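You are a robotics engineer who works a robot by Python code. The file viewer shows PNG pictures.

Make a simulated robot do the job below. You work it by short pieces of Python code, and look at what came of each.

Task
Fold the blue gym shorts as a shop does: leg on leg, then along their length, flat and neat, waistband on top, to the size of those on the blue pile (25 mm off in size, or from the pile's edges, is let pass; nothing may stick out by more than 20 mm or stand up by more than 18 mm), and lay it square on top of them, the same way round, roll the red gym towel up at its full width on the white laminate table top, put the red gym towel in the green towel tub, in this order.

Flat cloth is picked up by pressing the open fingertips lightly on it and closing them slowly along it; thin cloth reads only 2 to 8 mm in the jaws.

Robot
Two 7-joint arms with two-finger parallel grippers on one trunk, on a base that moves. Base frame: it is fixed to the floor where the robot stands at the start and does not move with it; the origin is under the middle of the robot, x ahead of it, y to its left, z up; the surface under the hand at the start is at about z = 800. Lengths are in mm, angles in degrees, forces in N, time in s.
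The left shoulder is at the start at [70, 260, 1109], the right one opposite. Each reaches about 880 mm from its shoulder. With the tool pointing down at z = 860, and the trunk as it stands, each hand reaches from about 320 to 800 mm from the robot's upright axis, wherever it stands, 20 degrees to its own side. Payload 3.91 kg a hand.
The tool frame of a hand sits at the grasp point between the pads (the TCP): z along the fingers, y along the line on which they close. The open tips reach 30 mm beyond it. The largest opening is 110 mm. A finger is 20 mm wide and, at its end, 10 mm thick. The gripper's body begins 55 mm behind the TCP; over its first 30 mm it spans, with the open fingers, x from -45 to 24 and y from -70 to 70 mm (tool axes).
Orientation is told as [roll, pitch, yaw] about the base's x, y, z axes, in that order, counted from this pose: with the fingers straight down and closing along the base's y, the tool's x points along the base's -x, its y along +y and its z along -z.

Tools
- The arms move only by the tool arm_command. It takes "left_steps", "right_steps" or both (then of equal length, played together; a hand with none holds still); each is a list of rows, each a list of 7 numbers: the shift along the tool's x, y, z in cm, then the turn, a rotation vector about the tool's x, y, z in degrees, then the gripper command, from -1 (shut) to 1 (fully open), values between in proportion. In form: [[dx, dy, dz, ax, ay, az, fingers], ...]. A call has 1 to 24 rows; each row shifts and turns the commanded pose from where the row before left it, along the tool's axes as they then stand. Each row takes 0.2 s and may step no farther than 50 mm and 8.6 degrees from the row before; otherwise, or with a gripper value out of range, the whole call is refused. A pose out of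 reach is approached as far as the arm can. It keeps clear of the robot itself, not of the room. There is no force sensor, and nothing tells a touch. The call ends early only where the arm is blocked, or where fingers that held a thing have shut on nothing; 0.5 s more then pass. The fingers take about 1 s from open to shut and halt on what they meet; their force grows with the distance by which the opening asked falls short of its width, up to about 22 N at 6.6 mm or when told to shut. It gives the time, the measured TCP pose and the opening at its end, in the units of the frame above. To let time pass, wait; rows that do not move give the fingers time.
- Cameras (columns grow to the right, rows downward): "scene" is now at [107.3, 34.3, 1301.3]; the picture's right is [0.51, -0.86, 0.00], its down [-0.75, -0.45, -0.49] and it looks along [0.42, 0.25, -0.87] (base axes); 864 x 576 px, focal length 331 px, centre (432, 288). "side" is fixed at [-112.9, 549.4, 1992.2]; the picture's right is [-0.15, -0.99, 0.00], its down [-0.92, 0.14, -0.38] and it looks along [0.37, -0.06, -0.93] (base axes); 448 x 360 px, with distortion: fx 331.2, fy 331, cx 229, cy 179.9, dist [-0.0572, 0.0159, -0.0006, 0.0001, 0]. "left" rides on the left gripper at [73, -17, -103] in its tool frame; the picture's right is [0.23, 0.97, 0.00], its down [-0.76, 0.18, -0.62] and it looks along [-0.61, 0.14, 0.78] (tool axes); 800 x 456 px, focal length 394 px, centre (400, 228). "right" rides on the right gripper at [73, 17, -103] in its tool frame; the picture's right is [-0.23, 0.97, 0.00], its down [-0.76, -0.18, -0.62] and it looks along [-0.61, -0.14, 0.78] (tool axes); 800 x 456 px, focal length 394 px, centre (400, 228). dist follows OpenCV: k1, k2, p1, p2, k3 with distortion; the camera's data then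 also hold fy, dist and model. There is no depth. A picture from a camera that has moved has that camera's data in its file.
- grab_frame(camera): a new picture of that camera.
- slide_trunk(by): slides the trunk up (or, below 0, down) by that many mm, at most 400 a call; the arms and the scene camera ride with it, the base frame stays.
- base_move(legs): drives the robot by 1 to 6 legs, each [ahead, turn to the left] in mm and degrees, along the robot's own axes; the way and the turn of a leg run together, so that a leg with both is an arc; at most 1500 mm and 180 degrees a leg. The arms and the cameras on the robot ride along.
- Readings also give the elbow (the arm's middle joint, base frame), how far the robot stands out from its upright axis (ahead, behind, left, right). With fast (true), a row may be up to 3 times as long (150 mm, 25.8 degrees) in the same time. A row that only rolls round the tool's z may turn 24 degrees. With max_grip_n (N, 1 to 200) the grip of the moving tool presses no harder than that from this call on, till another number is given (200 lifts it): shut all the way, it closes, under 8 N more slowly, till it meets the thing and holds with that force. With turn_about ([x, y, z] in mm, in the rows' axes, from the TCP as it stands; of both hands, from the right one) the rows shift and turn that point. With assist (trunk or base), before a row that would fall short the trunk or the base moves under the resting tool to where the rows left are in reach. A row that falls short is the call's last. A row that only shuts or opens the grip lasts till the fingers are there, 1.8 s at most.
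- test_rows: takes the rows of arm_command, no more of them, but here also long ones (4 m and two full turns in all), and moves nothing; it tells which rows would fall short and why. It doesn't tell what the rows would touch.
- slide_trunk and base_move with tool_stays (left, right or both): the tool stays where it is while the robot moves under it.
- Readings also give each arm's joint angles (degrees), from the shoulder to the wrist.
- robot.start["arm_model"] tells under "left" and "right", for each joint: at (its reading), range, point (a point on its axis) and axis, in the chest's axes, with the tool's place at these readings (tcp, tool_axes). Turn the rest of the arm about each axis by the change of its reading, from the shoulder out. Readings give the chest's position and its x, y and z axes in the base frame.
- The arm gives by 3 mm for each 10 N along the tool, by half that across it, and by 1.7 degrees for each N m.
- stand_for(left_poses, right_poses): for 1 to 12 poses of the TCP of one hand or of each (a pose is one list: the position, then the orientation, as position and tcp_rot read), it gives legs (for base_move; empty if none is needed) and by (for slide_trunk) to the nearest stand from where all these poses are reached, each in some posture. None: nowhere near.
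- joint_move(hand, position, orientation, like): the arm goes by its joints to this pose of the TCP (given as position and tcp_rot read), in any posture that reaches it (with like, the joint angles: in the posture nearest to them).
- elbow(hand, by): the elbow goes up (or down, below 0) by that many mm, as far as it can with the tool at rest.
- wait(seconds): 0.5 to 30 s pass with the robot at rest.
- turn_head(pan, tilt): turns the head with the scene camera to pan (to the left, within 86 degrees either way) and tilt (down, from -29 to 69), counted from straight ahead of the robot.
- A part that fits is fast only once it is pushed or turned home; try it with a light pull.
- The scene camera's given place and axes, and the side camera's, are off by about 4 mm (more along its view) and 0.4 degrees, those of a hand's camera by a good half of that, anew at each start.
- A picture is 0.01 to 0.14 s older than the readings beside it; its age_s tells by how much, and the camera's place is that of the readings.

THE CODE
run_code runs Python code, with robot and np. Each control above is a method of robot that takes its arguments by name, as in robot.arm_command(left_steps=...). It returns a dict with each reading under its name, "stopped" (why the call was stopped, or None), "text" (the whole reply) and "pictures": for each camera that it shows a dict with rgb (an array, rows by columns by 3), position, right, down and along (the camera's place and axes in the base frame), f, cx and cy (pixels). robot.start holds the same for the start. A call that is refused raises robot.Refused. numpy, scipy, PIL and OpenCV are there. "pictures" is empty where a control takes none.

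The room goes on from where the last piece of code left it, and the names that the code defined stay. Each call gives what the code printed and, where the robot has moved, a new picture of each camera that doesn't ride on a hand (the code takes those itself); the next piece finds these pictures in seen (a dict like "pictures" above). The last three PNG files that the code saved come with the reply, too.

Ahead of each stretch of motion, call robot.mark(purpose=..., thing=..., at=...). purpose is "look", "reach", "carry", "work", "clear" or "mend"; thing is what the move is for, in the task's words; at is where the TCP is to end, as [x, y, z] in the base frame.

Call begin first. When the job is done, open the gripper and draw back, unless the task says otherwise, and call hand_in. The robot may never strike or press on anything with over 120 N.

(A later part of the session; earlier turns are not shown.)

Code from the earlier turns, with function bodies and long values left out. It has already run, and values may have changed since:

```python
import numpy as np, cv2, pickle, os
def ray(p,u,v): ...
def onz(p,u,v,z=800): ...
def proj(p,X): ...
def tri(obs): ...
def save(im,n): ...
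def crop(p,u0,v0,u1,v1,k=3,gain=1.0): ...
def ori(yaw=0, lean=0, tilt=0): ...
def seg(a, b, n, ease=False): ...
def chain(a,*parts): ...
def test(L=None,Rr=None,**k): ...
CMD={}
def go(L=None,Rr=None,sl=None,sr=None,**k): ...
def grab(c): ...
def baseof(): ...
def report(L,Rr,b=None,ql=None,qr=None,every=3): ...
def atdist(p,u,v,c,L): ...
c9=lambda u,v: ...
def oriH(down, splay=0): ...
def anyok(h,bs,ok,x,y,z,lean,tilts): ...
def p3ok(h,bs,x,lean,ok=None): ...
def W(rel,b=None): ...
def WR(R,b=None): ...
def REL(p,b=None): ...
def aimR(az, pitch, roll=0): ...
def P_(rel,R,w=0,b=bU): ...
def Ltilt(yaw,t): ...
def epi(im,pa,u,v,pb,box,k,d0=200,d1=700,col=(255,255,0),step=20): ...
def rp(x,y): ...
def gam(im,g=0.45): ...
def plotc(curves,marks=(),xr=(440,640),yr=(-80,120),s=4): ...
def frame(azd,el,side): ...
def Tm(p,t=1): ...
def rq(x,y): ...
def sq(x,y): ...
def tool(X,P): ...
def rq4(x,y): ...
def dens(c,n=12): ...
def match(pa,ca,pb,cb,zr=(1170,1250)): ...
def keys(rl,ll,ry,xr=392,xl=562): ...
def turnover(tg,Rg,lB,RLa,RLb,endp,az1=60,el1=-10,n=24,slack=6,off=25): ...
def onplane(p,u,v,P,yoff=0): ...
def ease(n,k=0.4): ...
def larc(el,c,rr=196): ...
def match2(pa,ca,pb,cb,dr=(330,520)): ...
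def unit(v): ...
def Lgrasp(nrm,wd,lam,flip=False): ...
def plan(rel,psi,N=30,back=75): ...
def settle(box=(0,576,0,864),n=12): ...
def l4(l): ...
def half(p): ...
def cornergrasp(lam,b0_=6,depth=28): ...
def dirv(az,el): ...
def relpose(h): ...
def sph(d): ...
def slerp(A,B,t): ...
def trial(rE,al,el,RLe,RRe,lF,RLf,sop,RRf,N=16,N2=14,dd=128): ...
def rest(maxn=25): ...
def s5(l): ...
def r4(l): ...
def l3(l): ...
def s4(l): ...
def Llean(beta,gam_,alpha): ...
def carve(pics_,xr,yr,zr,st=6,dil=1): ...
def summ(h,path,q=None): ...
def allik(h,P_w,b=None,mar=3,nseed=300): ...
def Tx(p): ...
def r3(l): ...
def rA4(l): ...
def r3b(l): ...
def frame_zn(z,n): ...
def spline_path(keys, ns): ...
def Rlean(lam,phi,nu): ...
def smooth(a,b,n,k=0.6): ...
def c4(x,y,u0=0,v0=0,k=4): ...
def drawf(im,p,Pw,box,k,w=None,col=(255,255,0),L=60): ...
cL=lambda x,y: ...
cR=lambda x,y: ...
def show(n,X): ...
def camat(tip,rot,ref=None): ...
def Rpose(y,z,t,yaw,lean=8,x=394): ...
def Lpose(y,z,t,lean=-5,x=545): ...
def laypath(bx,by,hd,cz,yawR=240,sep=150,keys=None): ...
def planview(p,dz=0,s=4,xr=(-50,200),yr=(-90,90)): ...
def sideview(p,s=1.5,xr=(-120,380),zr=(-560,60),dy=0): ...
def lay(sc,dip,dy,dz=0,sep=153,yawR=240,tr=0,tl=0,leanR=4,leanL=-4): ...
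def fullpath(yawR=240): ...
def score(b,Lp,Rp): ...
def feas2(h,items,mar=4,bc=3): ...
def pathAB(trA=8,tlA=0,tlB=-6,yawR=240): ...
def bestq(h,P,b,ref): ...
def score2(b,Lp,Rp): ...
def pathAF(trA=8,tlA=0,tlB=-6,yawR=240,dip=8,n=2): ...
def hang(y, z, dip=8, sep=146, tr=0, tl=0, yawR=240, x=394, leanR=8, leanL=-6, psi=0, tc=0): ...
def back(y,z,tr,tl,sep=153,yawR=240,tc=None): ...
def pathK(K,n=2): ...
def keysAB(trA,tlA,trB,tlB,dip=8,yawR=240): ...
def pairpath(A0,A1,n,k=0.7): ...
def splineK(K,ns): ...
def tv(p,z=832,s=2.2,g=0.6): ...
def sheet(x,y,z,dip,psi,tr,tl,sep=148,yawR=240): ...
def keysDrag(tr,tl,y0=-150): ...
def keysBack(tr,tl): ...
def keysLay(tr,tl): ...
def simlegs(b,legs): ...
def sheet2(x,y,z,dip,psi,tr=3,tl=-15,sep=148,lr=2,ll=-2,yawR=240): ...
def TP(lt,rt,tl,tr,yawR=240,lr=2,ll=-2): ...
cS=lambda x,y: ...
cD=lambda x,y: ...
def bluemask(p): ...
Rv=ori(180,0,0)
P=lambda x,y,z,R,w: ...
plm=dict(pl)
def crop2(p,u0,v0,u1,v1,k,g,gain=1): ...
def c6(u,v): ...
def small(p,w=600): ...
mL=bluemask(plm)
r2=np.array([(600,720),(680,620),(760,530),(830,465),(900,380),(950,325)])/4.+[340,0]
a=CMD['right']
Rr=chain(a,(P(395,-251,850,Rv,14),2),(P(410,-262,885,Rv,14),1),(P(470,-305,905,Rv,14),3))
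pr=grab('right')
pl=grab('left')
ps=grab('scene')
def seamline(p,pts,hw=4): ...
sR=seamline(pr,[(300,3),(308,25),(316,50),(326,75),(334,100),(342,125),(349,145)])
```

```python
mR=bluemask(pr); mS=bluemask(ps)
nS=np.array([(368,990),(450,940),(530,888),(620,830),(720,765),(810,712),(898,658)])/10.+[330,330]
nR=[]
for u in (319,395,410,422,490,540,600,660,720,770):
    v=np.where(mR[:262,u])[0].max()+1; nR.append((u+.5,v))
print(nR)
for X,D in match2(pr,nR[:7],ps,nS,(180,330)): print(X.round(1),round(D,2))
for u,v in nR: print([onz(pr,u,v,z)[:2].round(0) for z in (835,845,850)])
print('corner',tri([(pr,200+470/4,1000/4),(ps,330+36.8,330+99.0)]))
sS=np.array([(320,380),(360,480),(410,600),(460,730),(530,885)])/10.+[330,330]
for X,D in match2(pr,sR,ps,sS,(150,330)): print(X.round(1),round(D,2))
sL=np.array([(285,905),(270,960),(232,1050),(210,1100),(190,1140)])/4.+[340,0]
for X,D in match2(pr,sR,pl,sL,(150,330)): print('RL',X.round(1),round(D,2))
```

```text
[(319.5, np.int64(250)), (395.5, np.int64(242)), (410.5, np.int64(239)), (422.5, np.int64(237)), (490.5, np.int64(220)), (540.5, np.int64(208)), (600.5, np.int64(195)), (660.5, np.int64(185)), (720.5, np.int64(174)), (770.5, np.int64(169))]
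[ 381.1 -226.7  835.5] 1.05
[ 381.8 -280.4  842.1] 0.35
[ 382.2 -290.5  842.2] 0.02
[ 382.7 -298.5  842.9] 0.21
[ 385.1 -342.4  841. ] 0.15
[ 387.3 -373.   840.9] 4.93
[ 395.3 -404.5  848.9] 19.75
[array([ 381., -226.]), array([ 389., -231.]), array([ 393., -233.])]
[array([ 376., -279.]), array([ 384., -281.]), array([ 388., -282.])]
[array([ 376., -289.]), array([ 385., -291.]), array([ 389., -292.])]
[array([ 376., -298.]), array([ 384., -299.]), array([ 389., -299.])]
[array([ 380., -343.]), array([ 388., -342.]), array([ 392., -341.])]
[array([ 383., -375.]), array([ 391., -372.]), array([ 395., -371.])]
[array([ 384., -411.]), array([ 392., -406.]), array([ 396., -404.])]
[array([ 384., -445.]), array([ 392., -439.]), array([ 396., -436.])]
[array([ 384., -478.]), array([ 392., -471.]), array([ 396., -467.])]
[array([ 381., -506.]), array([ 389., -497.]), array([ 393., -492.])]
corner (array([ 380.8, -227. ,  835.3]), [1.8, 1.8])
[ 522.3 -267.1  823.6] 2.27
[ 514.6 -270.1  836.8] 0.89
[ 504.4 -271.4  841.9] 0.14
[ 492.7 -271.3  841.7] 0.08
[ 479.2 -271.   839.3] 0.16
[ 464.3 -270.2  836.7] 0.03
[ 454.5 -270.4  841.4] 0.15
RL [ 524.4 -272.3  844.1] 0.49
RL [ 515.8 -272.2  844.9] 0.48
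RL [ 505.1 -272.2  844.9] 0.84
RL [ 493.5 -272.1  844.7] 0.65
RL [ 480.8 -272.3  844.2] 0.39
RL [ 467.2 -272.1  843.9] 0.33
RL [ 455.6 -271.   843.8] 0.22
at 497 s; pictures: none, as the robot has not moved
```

```python
def avg(c,n=6):
    p=grab(c); ims=[p['rgb'].astype(np.float32)]+[grab(c)['rgb'].astype(np.float32) for i in range(n-1)]
    q=dict(p); q['rgb']=np.mean(ims,0); q['sd']=np.std(ims,0).mean(); return q
V0=avg('right'); print(V0['sd'])
a=CMD['right']
Rr=seg(a,P(615,-375,915,Rv,14),5,ease=True)
report(None or [CMD['left']]*len(Rr),Rr,baseof(),every=2)
robot.mark(purpose='reach',thing='blue gym shorts',at=[635,-450,925])
r=go(None,Rr,sr=a)
V1=avg('right')
a=CMD['right']
r=go(None,seg(a,P(640,-440,900,Rv,14),3,ease=True),sr=a)
V2=avg('right')
save(gam(V1['rgb'].astype(np.uint8),0.7),'a.png'); save(gam(V2['rgb'].astype(np.uint8),0.7),'b.png')
```

```text
3.2643888
0 [69, 19, -121, 45, -18, 49, -36] 0 [79, 0, -117, 89, -63, -11, -8] 0 pair 166 body 81 50
2 [68, 19, -118, 43, -23, 48, -41] 0 [81, 2, -118, 77, -61, -3, -20] 0 pair 164 body 80 53
4 [68, 19, -115, 43, -27, 48, -43] 0 [81, 0, -118, 62, -61, 4, -32] 0 pair 163 body 79 51
right tip - aim [ 0.6  0.8 -0.3]
t 497.9 stopped None base [60.7, -236.6, -6.9] chest z 1397.9
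  left tip [ 675.  -171.3  890.2] rot [45.5, -6.9, 173.0] w 19.8 q [69.9, 18.8, -124.2, 44.8, -13.8, 49.0, -32.2]
  right tip [ 615.6 -374.2  914.7] rot [-0.1, -0.2, -179.9] w 14.1 q [80.5, 0.4, -117.5, 60.8, -61.2, 4.8, -33.2]
right tip - aim [ 0.6  0.8 -0.2]
t 499.0 stopped None base [60.7, -236.6, -6.9] chest z 1397.9
  left tip [ 674.7 -171.4  890.2] rot [45.5, -6.9, 172.9] w 19.8 q [69.9, 18.8, -124.2, 44.7, -13.8, 49.0, -32.2]
  right tip [ 640.6 -439.2  899.8] rot [-0.1, -0.1, -180.0] w 14.1 q [79.4, 4.0, -120.6, 53.4, -58.1, 9.2, -42.2]
at 499 s; pictures: scene, side, a.png, b.png
```

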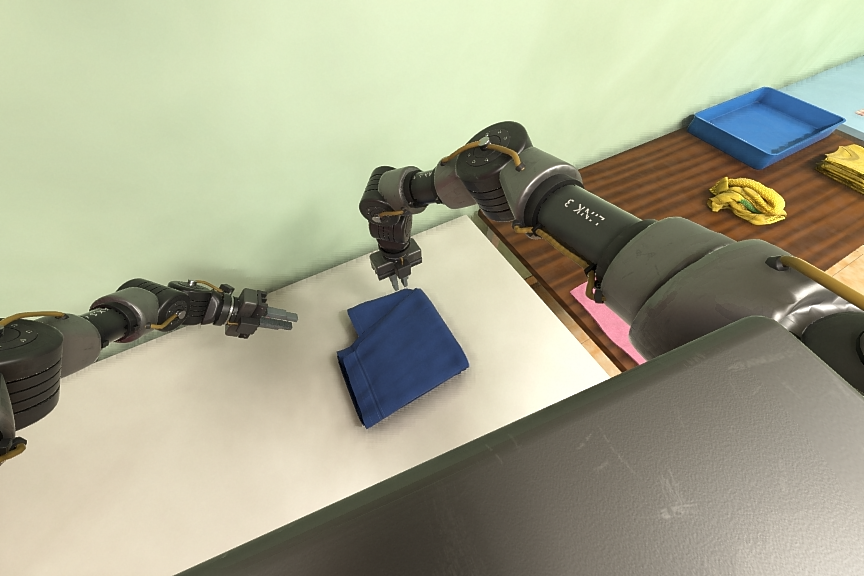

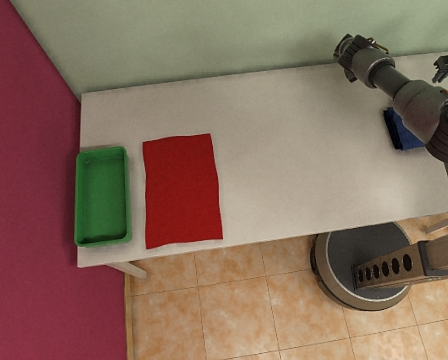

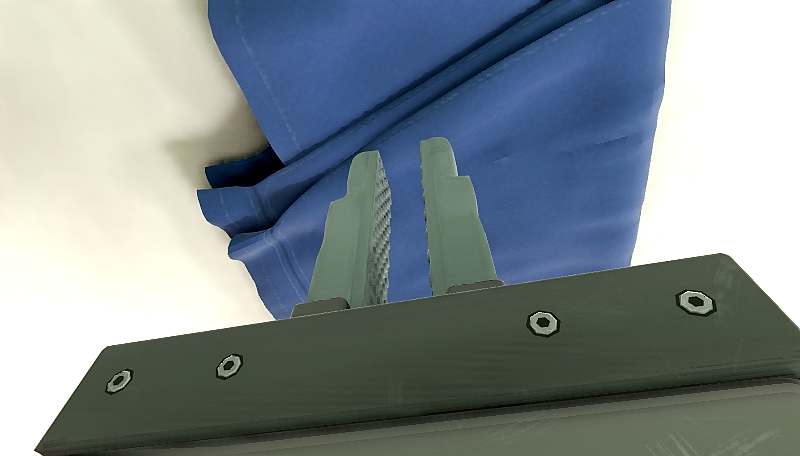

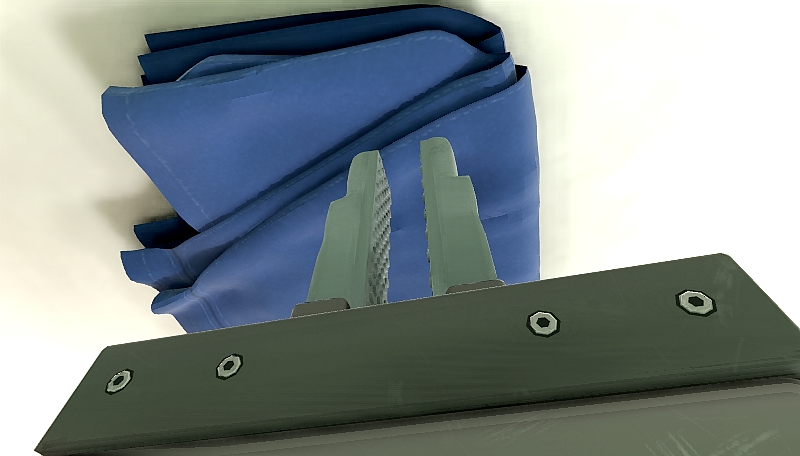

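```python
V2=avg('right',20)
def hp(p,s1=0.8,s2=4):
    g=np.log(p['rgb'].astype(np.float32).sum(2)+10)
    return cv2.GaussianBlur(g,(0,0),s1)-cv2.GaussianBlur(g,(0,0),s2)
def sweep(A,B,xr,yr,zs,s=2.0,win=9,s1=0.6,s2=3):
    xs=np.arange(xr[1],xr[0],-1/s); ys=np.arange(yr[1],yr[0],-1/s); X,Y=np.meshgrid(xs,ys,indexing='ij')
    ha,hb=hp(A,s1,s2),hp(B,s1,s2)
    ma,mb=[cv2.erode(bluemask(q).astype(np.uint8),np.ones((5,5))).astype(np.float32) for q in (A,B)]
    C=[]
    for z in zs:
        Pp=np.stack([X,Y,np.full_like(X,z)],-1); o=[]
        for q,h,m in((A,ha,ma),(B,hb,mb)):
            uv=proj(q,Pp).astype(np.float32)-0.5
            o.append((cv2.remap(h,uv[...,0],uv[...,1],cv2.INTER_LINEAR),cv2.remap(m,uv[...,0],uv[...,1],cv2.INTER_LINEAR)))
        w=o[0][1]*o[1][1]; a_,b_=np.clip(o[0][0],-.03,.03)*w,np.clip(o[1][0],-.03,.03)*w
        G=lambda im:cv2.GaussianBlur(im,(0,0),win*s)
        c=G(a_*b_)/np.sqrt(G(a_*a_)*G(b_*b_)+1e-14); c[G(w)<0.4]=-1; C.append(c)
    C=np.array(C); return xs,ys,np.array(zs)[C.argmax(0)],C.max(0)
xs,ys,Z,C=sweep(V1,V2,(500,700),(-520,-220),np.arange(822,866,0.5),win=4)
print('     ',' '.join('%4d'%y for y in ys[10::24]))
for i in range(10,len(xs),20):
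    print('%4d '%xs[i],' '.join(('%4d'%round(Z[i,j]-800) if C[i,j]>0.3 else '   .') for j in range(10,len(ys),24)))
im=cv2.applyColorMap(np.clip((Z-830)*255/30,0,255).astype(np.uint8),cv2.COLORMAP_JET)[...,::-1].copy(); im[C<0.25]=0
save(cv2.resize(im,None,fx=1.5,fy=1.5),'a.png')
```

```text
-225 -237 -249 -261 -273 -285 -297 -309 -321 -333 -345 -357 -369 -381 -393 -405 -417 -429 -441 -453 -465 -477 -489 -501 -513
 695     .    .    .    .    .    .    .    .    .    .    .    .    .    .    .    .    .    .    .    .    .    .    .    .    .
 685     .    .    .    .    .    .    .    .    .    .    .    .    .    .    .    .    .    .    .    .    .    .    .    .    .
 675     .    .    .    .    .    .    .   50   50    .    .    .    .    .    .    .    .    .    .    .    .    .    .    .    .
 665     .    .    .    .    .    .   47   52   52   53   52   51   50    .    .    .    .    .    .    .    .    .    .    .    .
 655     .    .    .    .    .    .   46   50   51   52   50   48   46   46   45   44    .    .    .    .    .    .    .    .    .
 645     .    .    .    .    .    .   46   48   48   48   46   44   42   42   43   43   43   42   42   49    .    .    .    .    .
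 635     .    .    .    .    .    .   44   46   46   46   44   42   42   42   42   42   40   32   45   48   52   47   56    .    .
 625     .    .    .    .    .    .    .   45   44   44   42   42   42   41   36   26   28   42   44   45   54   55   56   46    .
 615     .    .    .    .    .    .   44   44   44   44   42   29   38   40   38   45   22   38   56   28   54   55   56   46    .
 605     .    .    .    .    .    .   42   44   42   42   30   46   38   37   37    .    .   54   53    .   52   56   56   54    .
 595     .    .    .    .    .    .   40   41   42   46   52   28   54   56   22    .    .   52   52    .    .   57   60   51    .
 585     .    .    .   44   46   42   44   45   34   28   32   22   54    .    .    .    .   53    .    .    .   59   59   39    .
 575     .   44   27   40   40   42   42   57   22    .    .   22   52    .    .    .    .   54    .    .    .   56   59   51    .
 565    30   44   43   40   42   54   54   54   25    .    .    .   32    .    .    .   26   55    .    .    .   53   60   50    .
 555    28   31   42   54   52   52   50   58    .    .    .   54    .    .    .    .   54   55    .    .    .   58   58   52    .
 545     .   30   51   52   38   46   47    .    .    .    .    .    .    .    .    .   54   56    .    .    .   58   58   52    .
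 535     .   46   46   47   46   46   48    .    .    .    .    .    .    .    .    .   54   56    .    .    .   58   60   52    .
 525     .   41   45   48   48   48    .    .    .    .    .    .    .    .    .    .   54   55    .    .    .   56   56   50    .
 515     .   39   46   49   50   49    .    .    .    .    .    .    .    .    .    .    .    .    .    .    .    .   49   40    .
 505    23   26   23   26   22    .    .    .    .    .    .    .    .    .    .    .    .    .    .    .    .    .   45   40    .
at 499 s; pictures: a.png
```

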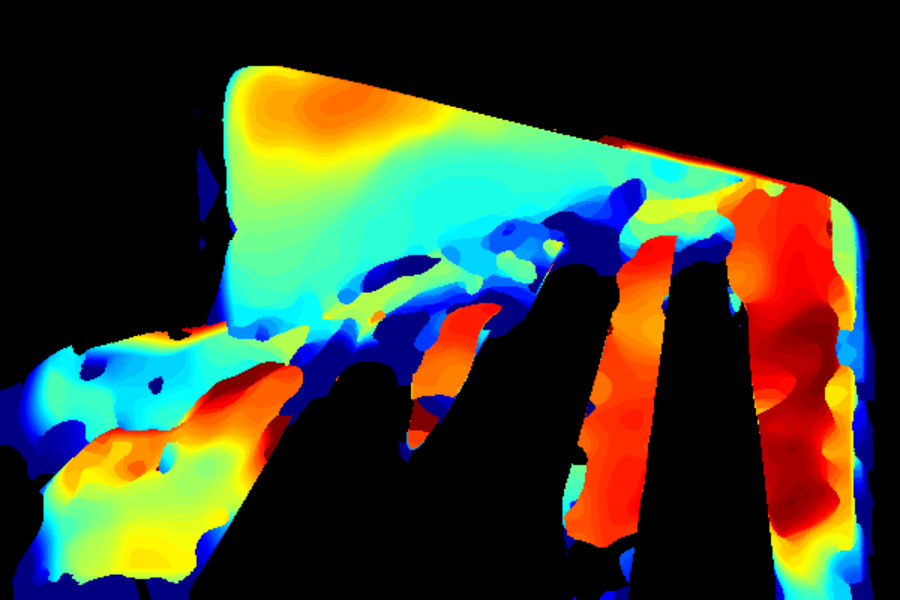

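```python
def patch(A,B,x,y,zs,h=15,s=2,s1=0.8,s2=5):
    X,Y=np.meshgrid(np.arange(x-h,x+h,1/s),np.arange(y-h,y+h,1/s),indexing='ij'); ha,hb=hp(A,s1,s2),hp(B,s1,s2); cs=[]
    for z in zs:
        Pp=np.stack([X,Y,np.full_like(X,z)],-1); o=[]
        for q,hh in((A,ha),(B,hb)):
            uv=proj(q,Pp).astype(np.float32)-0.5; t=cv2.remap(hh,uv[...,0],uv[...,1],cv2.INTER_LINEAR); o.append(t-t.mean())
        cs.append((o[0]*o[1]).sum()/np.sqrt((o[0]**2).sum()*(o[1]**2).sum()+1e-14))
    i=int(np.argmax(cs)); return zs[i],round(cs[i],2)
zs=np.arange(780,825,0.5)
for x,y in [(630,-215),(600,-170),(560,-160),(620,-570),(570,-570),(520,-580),(640,-190)]:
    print(x,y,patch(V1,V2,x,y,zs,h=22,s2=8))
save(crop2(V1,170,120,330,300,5,0.5,1.3),'a.png'); save(crop2(V2,90,180,250,340,5,0.5,1.3),'b.png')
```

```text
630 -215 (np.float64(798.5), np.float32(0.94))
600 -170 (np.float64(794.5), np.float32(0.91))
560 -160 (np.float64(813.5), np.float32(0.57))
620 -570 (np.float64(780.0), np.float32(0.23))
570 -570 (np.float64(805.0), np.float32(0.94))
520 -580 (np.float64(805.0), np.float32(0.95))
640 -190 (np.float64(800.5), np.float32(0.59))
at 499 s; pictures: a.png, b.png
```

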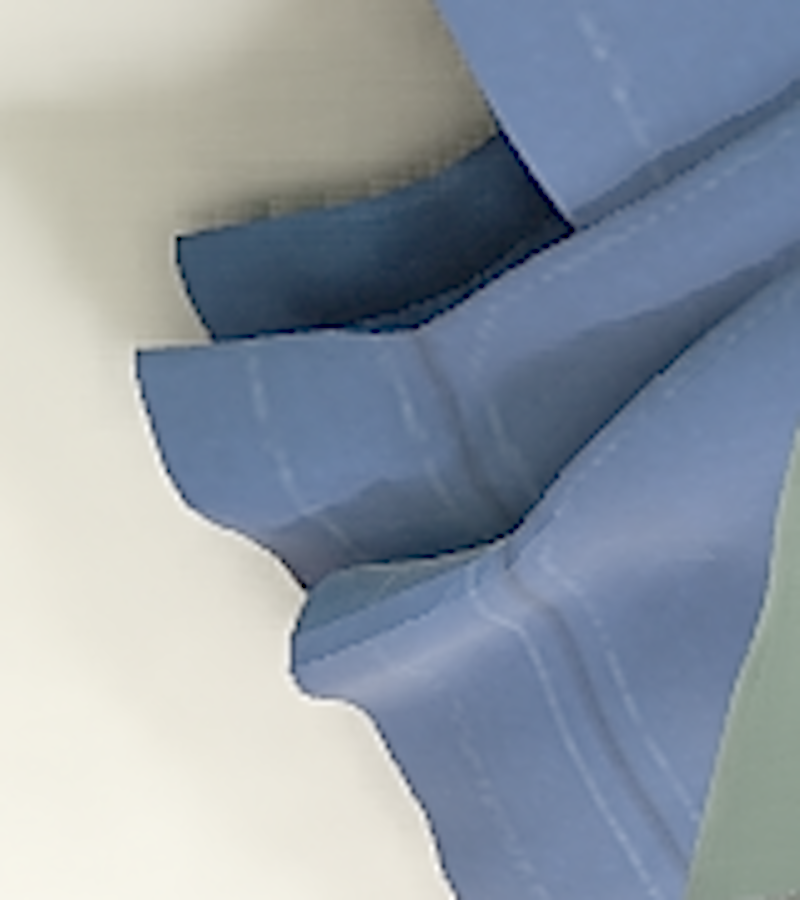

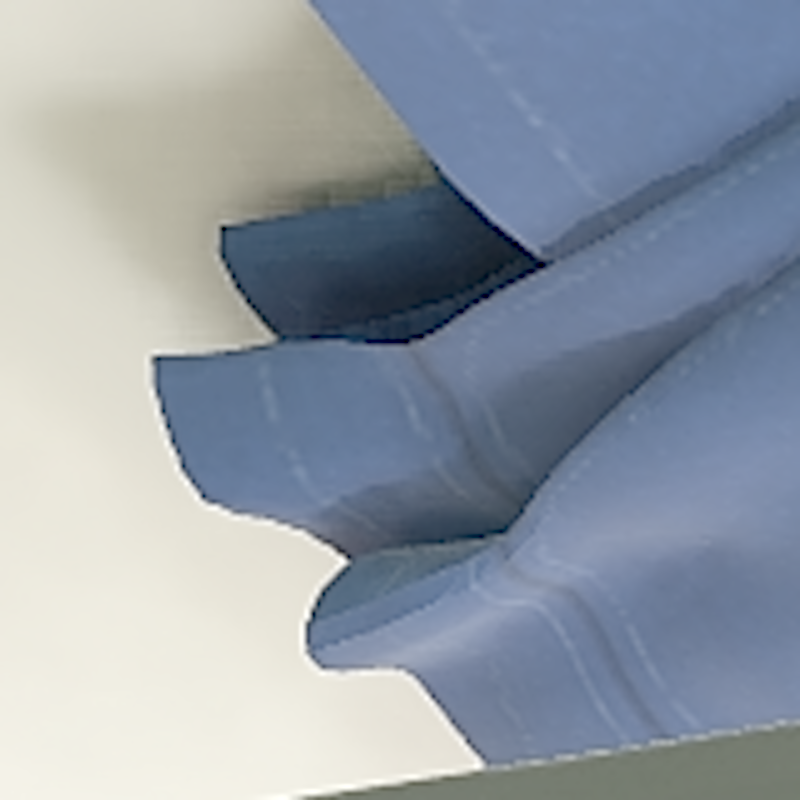

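```python
R90=ori(90,0,0)
a=CMD['right']
for R_ in (R90,ori(270,0,0)):
    print([feas2('right',[(np.array(t,float),R_,baseof())]) for t in [(610,-489,835),(530,-489,835),(450,-489,835),(610,-489,880)]])
Rr=seg(a,P(610,-486,868,R90,30),11,ease=False)+seg(P(610,-486,868,R90,30),P(610,-489,833,R90,30),3,ease=True)
report([CMD['left']]*len(Rr),Rr,baseof(),every=3)
test(None,Rr)
def sil(p,v0=44,v1=232,st=10,yy=-490):
    m=bluemask(p); out=[]
    for v in range(v0,v1,st):
        us=np.where(m[v,470:630])[0]+470
        if not len(us): continue
        u=us.max()
        # subpixel
        g=p['rgb'][v,u-3:u+5].astype(float)[:,0]; lo,hi=g[:2].mean(),g[-2:].mean(); u=u-3+np.clip((hi-g)/(hi-lo+1e-6),0,1).sum()
        o,d=ray(p,u,v+0.5); t=(yy-o[1])/d[1]; X=o+t*d; out.append((round(X[0]),round(float(X[2])-800,1)))
    return out
LA=avg('left',4); print(sil(LA))
```

```text
[array([ True]), array([ True]), array([ True]), array([ True])]
[array([ True]), array([ True]), array([ True]), array([ True])]
0 [69, 20, -121, 45, -18, 49, -36] 0 [78, 6, -117, 55, -60, 6, -35] 0 pair 219 body 81 60
3 [68, 19, -116, 43, -25, 48, -42] 0 [76, 8, -113, 56, -62, 2, -13] 0 pair 228 body 80 64
6 [68, 19, -114, 42, -29, 48, -45] 0 [75, 11, -111, 58, -62, -1, 10] 0 pair 244 body 79 67
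9 [67, 19, -113, 42, -30, 48, -47] 0 [73, 13, -110, 60, -62, -3, 34] 0 pair 267 body 79 71
12 [67, 19, -112, 41, -31, 47, -47] 0 [71, 12, -112, 55, -58, -2, 40] 0 pair 274 body 79 68
13 [67, 19, -112, 41, -31, 47, -47] 0 [70, 11, -112, 53, -58, -1, 38] 0 pair 274 body 79 65
right_steps 14 max mm 14.3 max deg 8.2
every row is in reach
[(648, 29.6), (645, 44.7), (637, 47.3), (627, 48.0), (617, 48.7), (606, 49.7), (596, 52.3), (584, 52.6), (572, 52.3), (558, 51.3), (545, 52.3), (531, 52.7), (516, 52.4), (500, 52.5), (482, 51.5), (464, 50.2), (446, 50.4), (426, 50.3), (403, 48.0)]
at 499 s; pictures: scene, side
```

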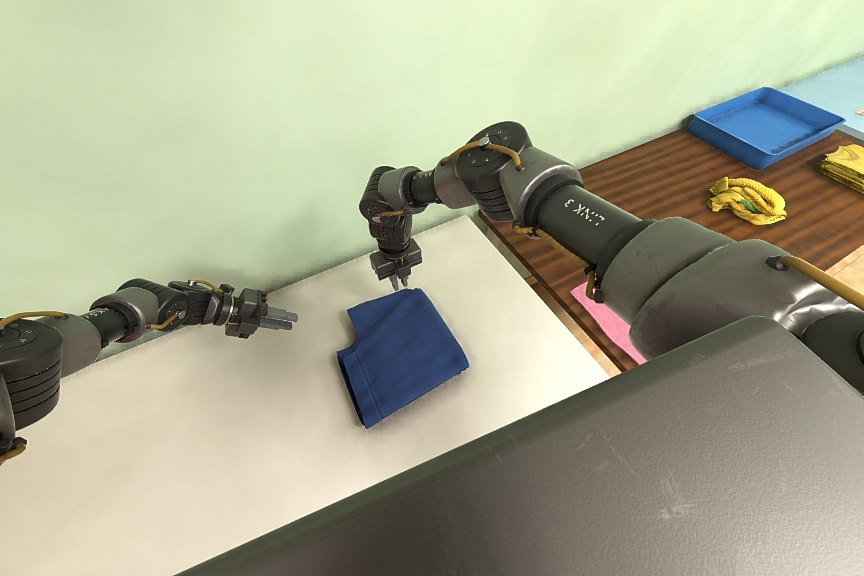

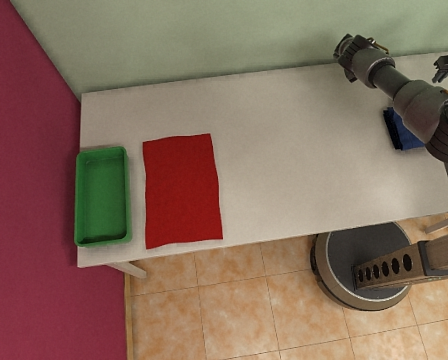

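```python
a=CMD['right']
b1=P(582,-485,868,R90,30); b2=P(582,-488,832,R90,30)
Rr=seg(a,b1,11)+seg(b1,b2,3,ease=True)+[b2]*3
robot.mark(purpose='work',thing='blue gym shorts',at=[582,-488,862])
r=go(None,Rr,sr=a)
pr=grab('right'); pl=grab('left'); ps=grab('scene')
save(gam(pr['rgb'],0.7),'r.png'); save(gam(crop(pl,440,0,680,260,4),0.7),'b.png')
```

```text
right tip - aim [0.5 1.1 1. ]
t 502.5 stopped None base [60.7, -236.6, -6.9] chest z 1398.2
  left tip [ 674.5 -171.4  890.3] rot [45.5, -6.9, 172.9] w 19.8 q [69.8, 18.7, -124.2, 44.6, -13.8, 49.0, -32.2]
  right tip [ 582.5 -486.9  833. ] rot [0.0, 0.0, 90.1] w 30.1 q [64.9, 16.0, -99.3, 59.3, -63.7, -12.5, 35.3]
at 503 s; pictures: scene, side, r.png, b.png
```

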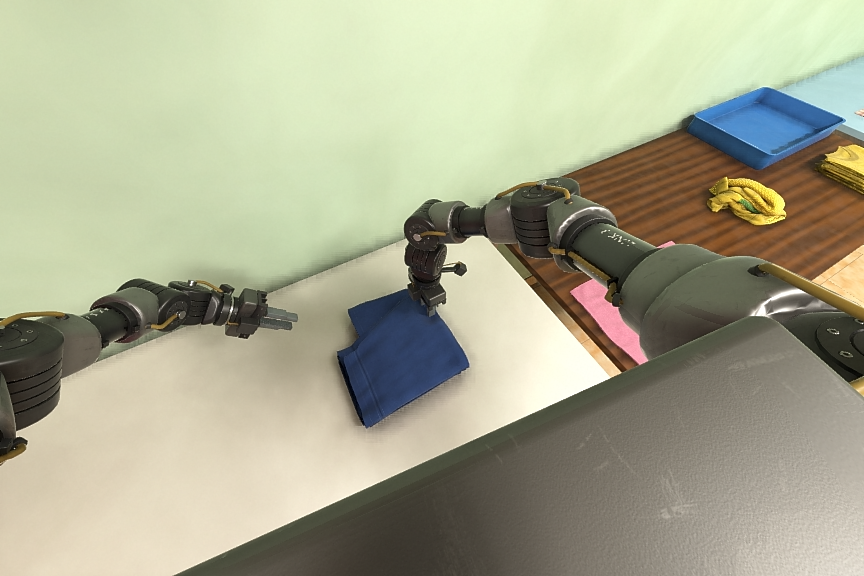

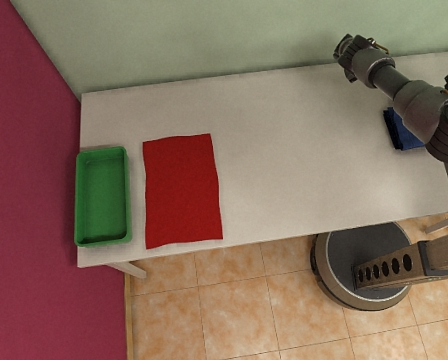

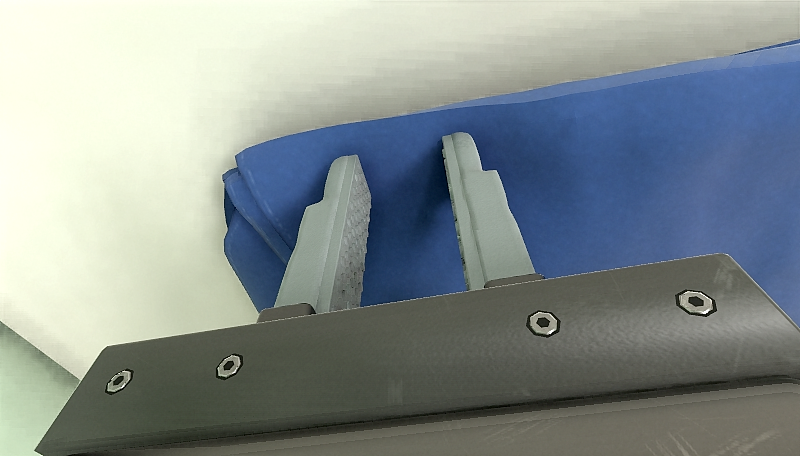

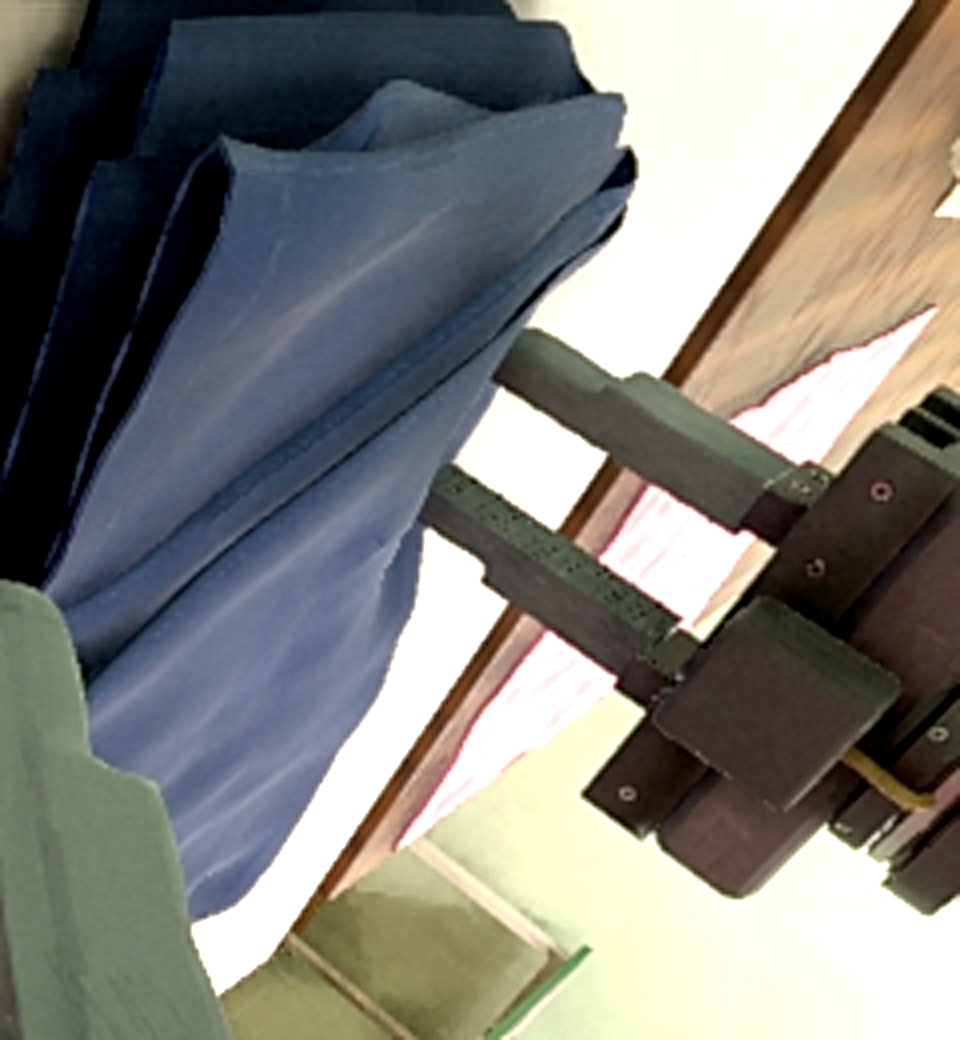

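```python
a=CMD['right']
Rr=chain(a,(P(582,-488,830.5,R90,30),1),(P(582,-488,830.5,R90,30),3),(P(582,-488,860,R90,30),2),(P(560,-487,876,R90,30),1),(P(505,-486,876,R90,30),2))
r=go(None,Rr,sr=a)
pr=grab('right'); LB=avg('left',4); ps=grab('scene')
print(sil(LA)); print(sil(LB))
save(gam(pr['rgb'],0.7),'r.png'); save(crop2(LB,440,0,680,260,4,0.7),'b.png'); save(tv(ps,842),'a.png')
```

```text
right tip - aim [0.  0.5 0.2]
t 505.1 stopped None base [60.7, -236.6, -6.9] chest z 1398.2
  left tip [ 674.5 -171.5  890.3] rot [45.5, -6.9, 172.9] w 19.8 q [69.8, 18.7, -124.2, 44.6, -13.8, 49.0, -32.2]
  right tip [ 505.  -485.5  876.2] rot [0.0, 0.1, 90.1] w 30.1 q [65.7, 26.3, -97.1, 89.0, -71.3, -21.4, 53.4]
[(648, 29.6), (645, 44.7), (637, 47.3), (627, 48.0), (617, 48.7), (606, 49.7), (596, 52.3), (584, 52.6), (572, 52.3), (558, 51.3), (545, 52.3), (531, 52.7), (516, 52.4), (500, 52.5), (482, 51.5), (464, 50.2), (446, 50.4), (426, 50.3), (403, 48.0)]
[(648, 30.1), (643, 39.4), (634, 41.2), (623, 41.0), (612, 40.8), (602, 42.6), (591, 44.5), (578, 43.2), (566, 43.6), (553, 44.2), (541, 46.4), (528, 49.2), (513, 48.7), (499, 50.9), (481, 50.0), (463, 49.7), (446, 50.7), (426, 50.2), (403, 47.5)]
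at 505 s; pictures: scene, side, r.png, b.png, a.png
```

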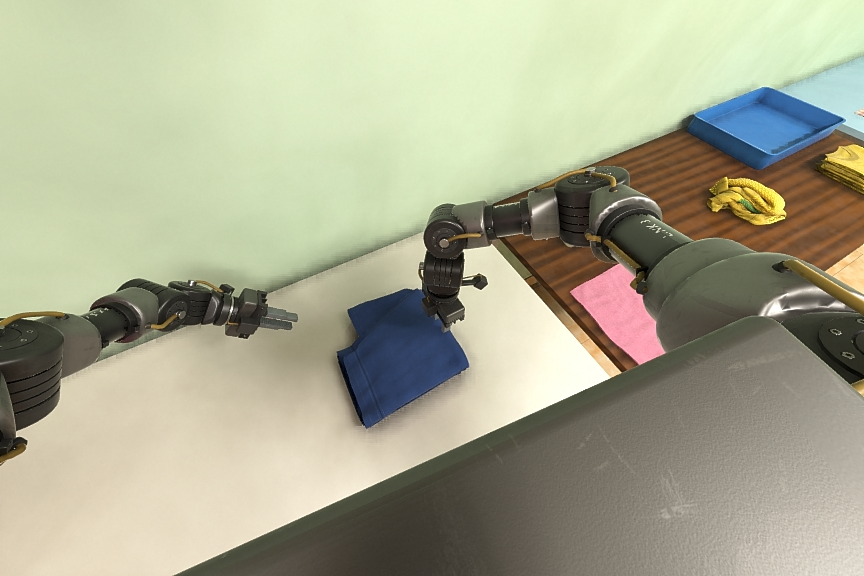

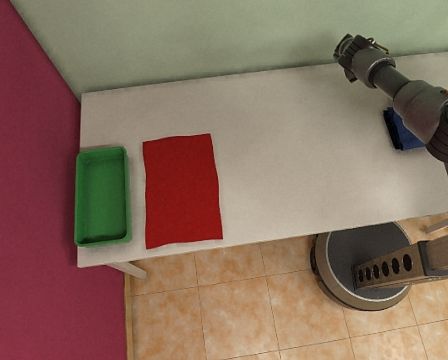

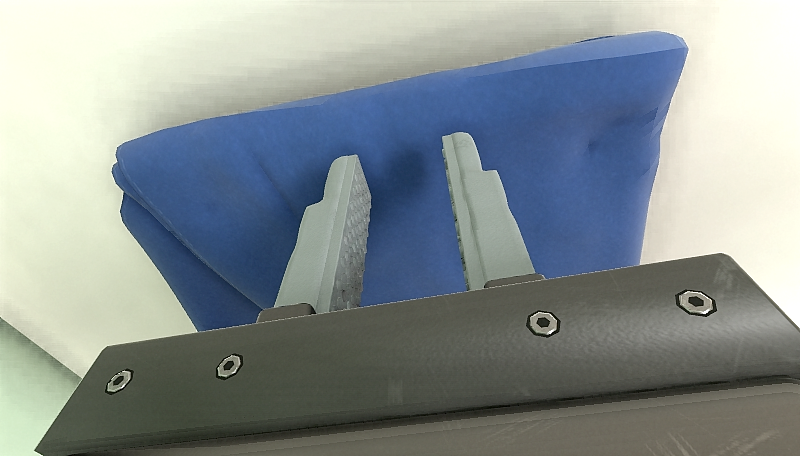

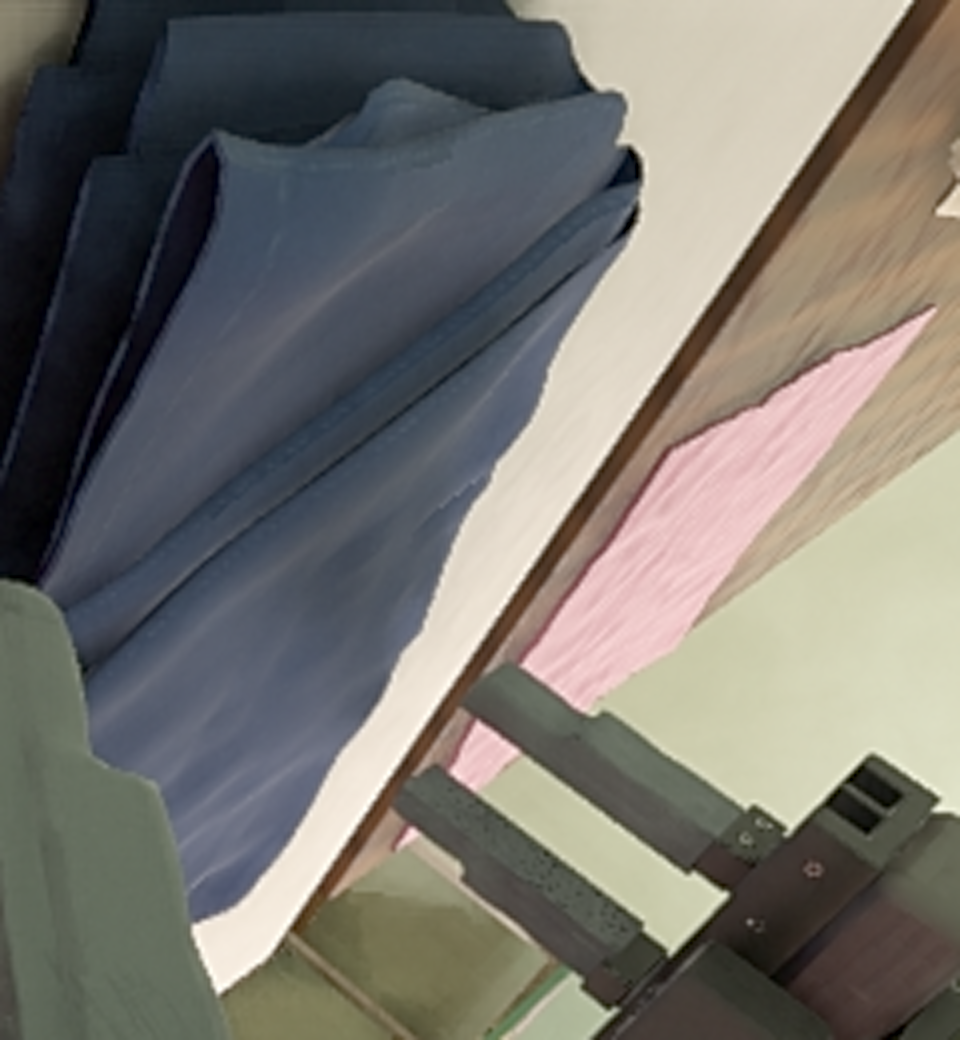

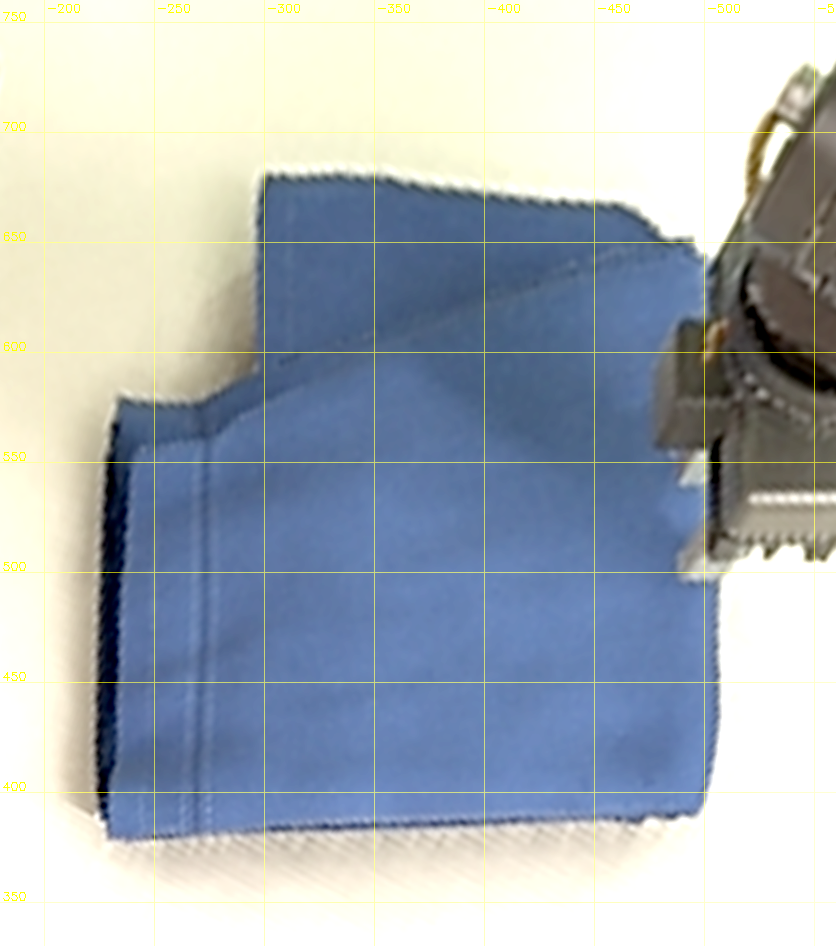

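```python
a=CMD['right']
def poke(x,y,z,R,w,up=868,hold=4):
    return [(P(x,y,up-10,R,w),1),(P(x,y,z+6,R,w),1),(P(x,y,z,R,w),1),(P(x,y,z,R,w),hold),(P(x,y,up-8,R,w),2)]
Rr=chain(a,*poke(505,-487,831,R90,30),(P(490,-487,872,R90,30),1),(P(445,-486,872,R90,30),1),*poke(438,-486,831,R90,30),(P(445,-470,885,R90,30),1))
print(len(Rr))
r=go(None,Rr,sr=a)
pr=grab('right'); LB=avg('left',4); ps=grab('scene')
print(sil(LB))
save(gam(pr['rgb'],0.7),'r.png'); save(crop2(LB,340,0,640,300,4,0.7),'b.png'); save(tv(ps,842),'a.png')
```

```text
21
right tip - aim [0.7 1.  0.1]
t 509.7 stopped None base [60.7, -236.6, -6.9] chest z 1399.1
  left tip [ 675.  -170.5  890. ] rot [45.5, -7.0, 173.0] w 19.8 q [69.7, 18.6, -124.3, 44.4, -13.7, 49.2, -32.3]
  right tip [ 445.7 -469.   885.1] rot [0.1, 0.2, 90.1] w 30.1 q [67.6, 27.5, -103.9, 103.5, -70.6, -24.9, 67.1]
[(648, 30.1), (643, 39.0), (634, 41.9), (624, 42.0), (613, 42.3), (602, 42.4), (592, 44.5), (579, 43.5), (566, 43.1), (551, 41.7), (538, 42.3), (524, 43.8), (508, 42.3), (492, 43.1), (473, 40.7), (457, 42.1), (438, 42.7), (417, 41.2), (393, 38.1)]
at 510 s; pictures: scene, side, r.png, b.png, a.png
```

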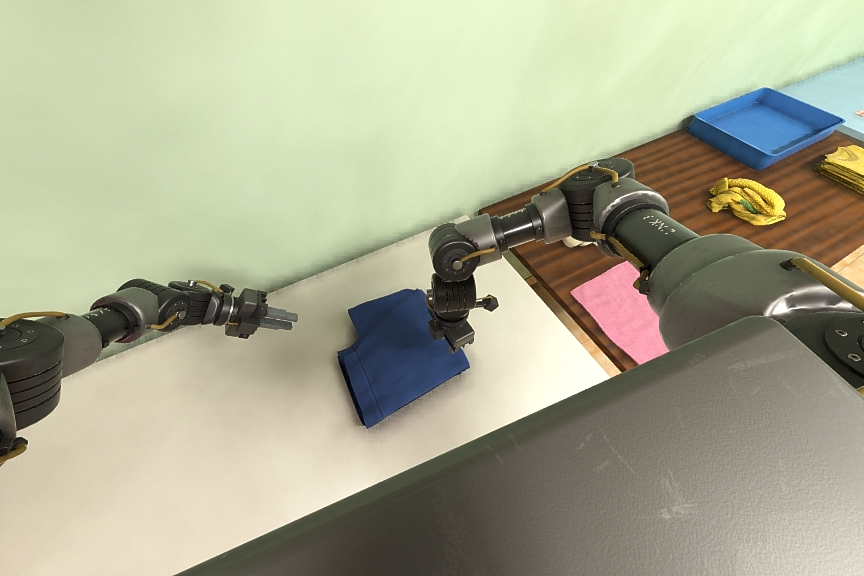

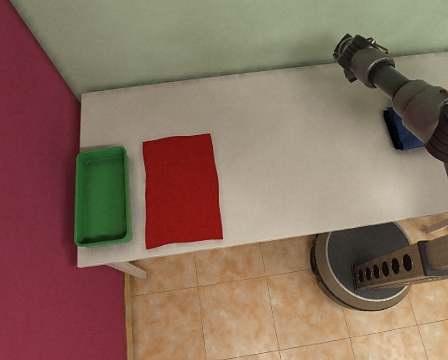

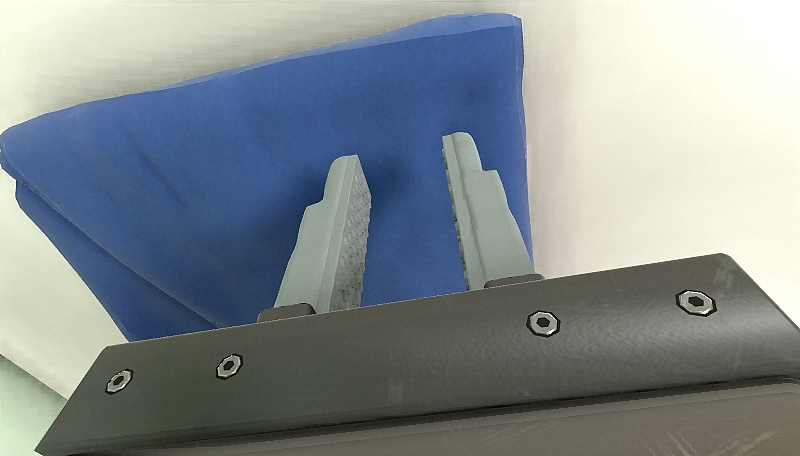

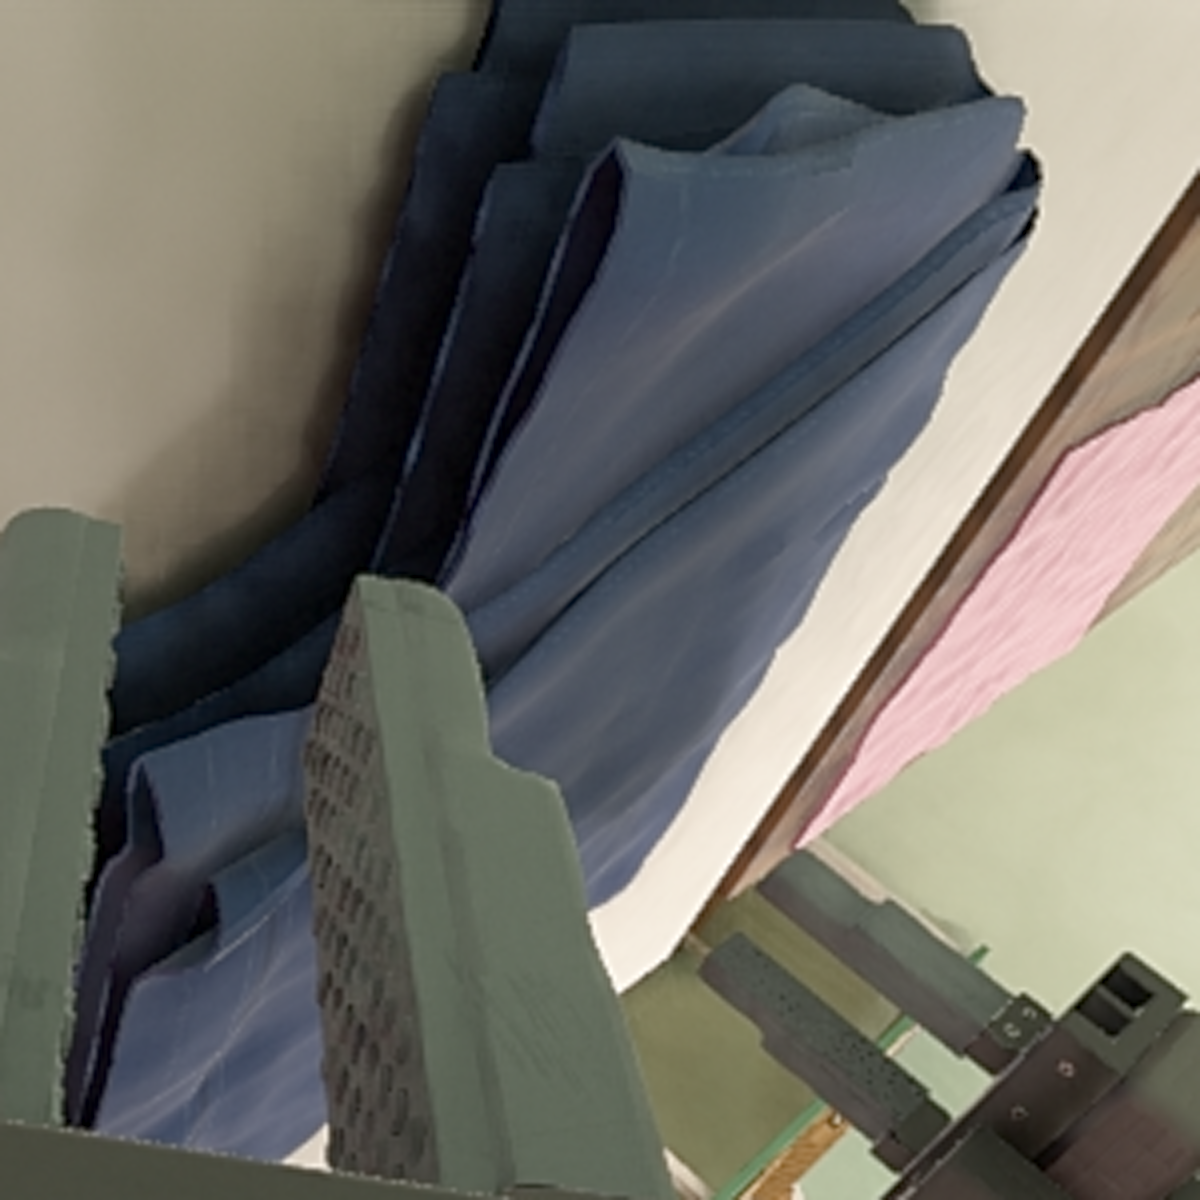

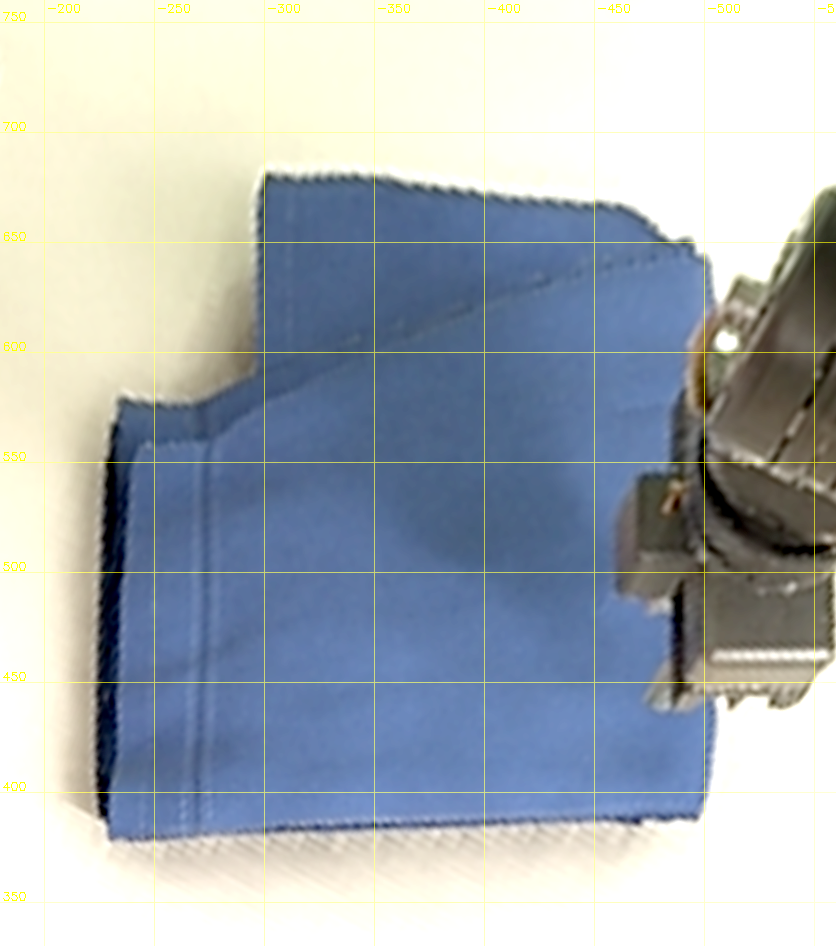

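```python
a=CMD['right']
R1=ori(182,0,0); R2=ori(197,0,0)
b1=P(545,-258,872,R1,18)
Rr=seg(a,b1,12)+chain(b1,(P(548,-258,856,R1,18),1),(P(554,-258,838,R1,18),1),(P(556,-258,828.5,R1,18),1),(P(556,-258,828.5,R1,18),4),(P(556,-258,860,R1,18),2),(P(562,-275,874,ori(188,0,0),26),1),(P(574,-320,872,ori(195,0,0),30),1))
report([CMD['left']]*len(Rr),Rr,baseof(),every=3)
test(None,Rr)
```

```text
0 [69, 19, -121, 45, -18, 49, -36] 0 [72, 23, -112, 103, -65, -22, 64] 0 pair 296 body 81 89
3 [68, 19, -116, 43, -25, 48, -42] 0 [76, 12, -118, 95, -60, -16, 45] 0 pair 235 body 80 71
6 [68, 19, -114, 42, -28, 48, -45] 0 [76, 3, -118, 85, -60, -12, 22] 0 pair 182 body 79 55
9 [67, 19, -113, 41, -30, 48, -46] 0 [75, -5, -117, 72, -61, -7, -4] 0 pair 135 body 79 38
12 [67, 19, -112, 41, -31, 48, -47] 0 [69, -12, -113, 56, -63, -7, -29] 0 pair 81 body 78 21
15 [67, 19, -112, 41, -31, 48, -48] 0 [63, -14, -106, 43, -65, -11, -41] 0 pair 73 body 78 12
18 [67, 19, -112, 41, -32, 48, -48] 0 [62, -13, -102, 42, -66, -15, -43] 0 pair 73 body 78 12
21 [67, 19, -112, 41, -32, 48, -48] 0 [70, -9, -108, 57, -67, -9, -38] 0 pair 86 body 78 27
22 [67, 19, -112, 41, -32, 48, -48] 0 [72, -4, -112, 61, -64, -6, -46] 0 pair 118 body 78 39
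right_steps 23 max mm 46.6 max deg 7.7
every row is in reach
at 510 s; pictures: scene, side
```

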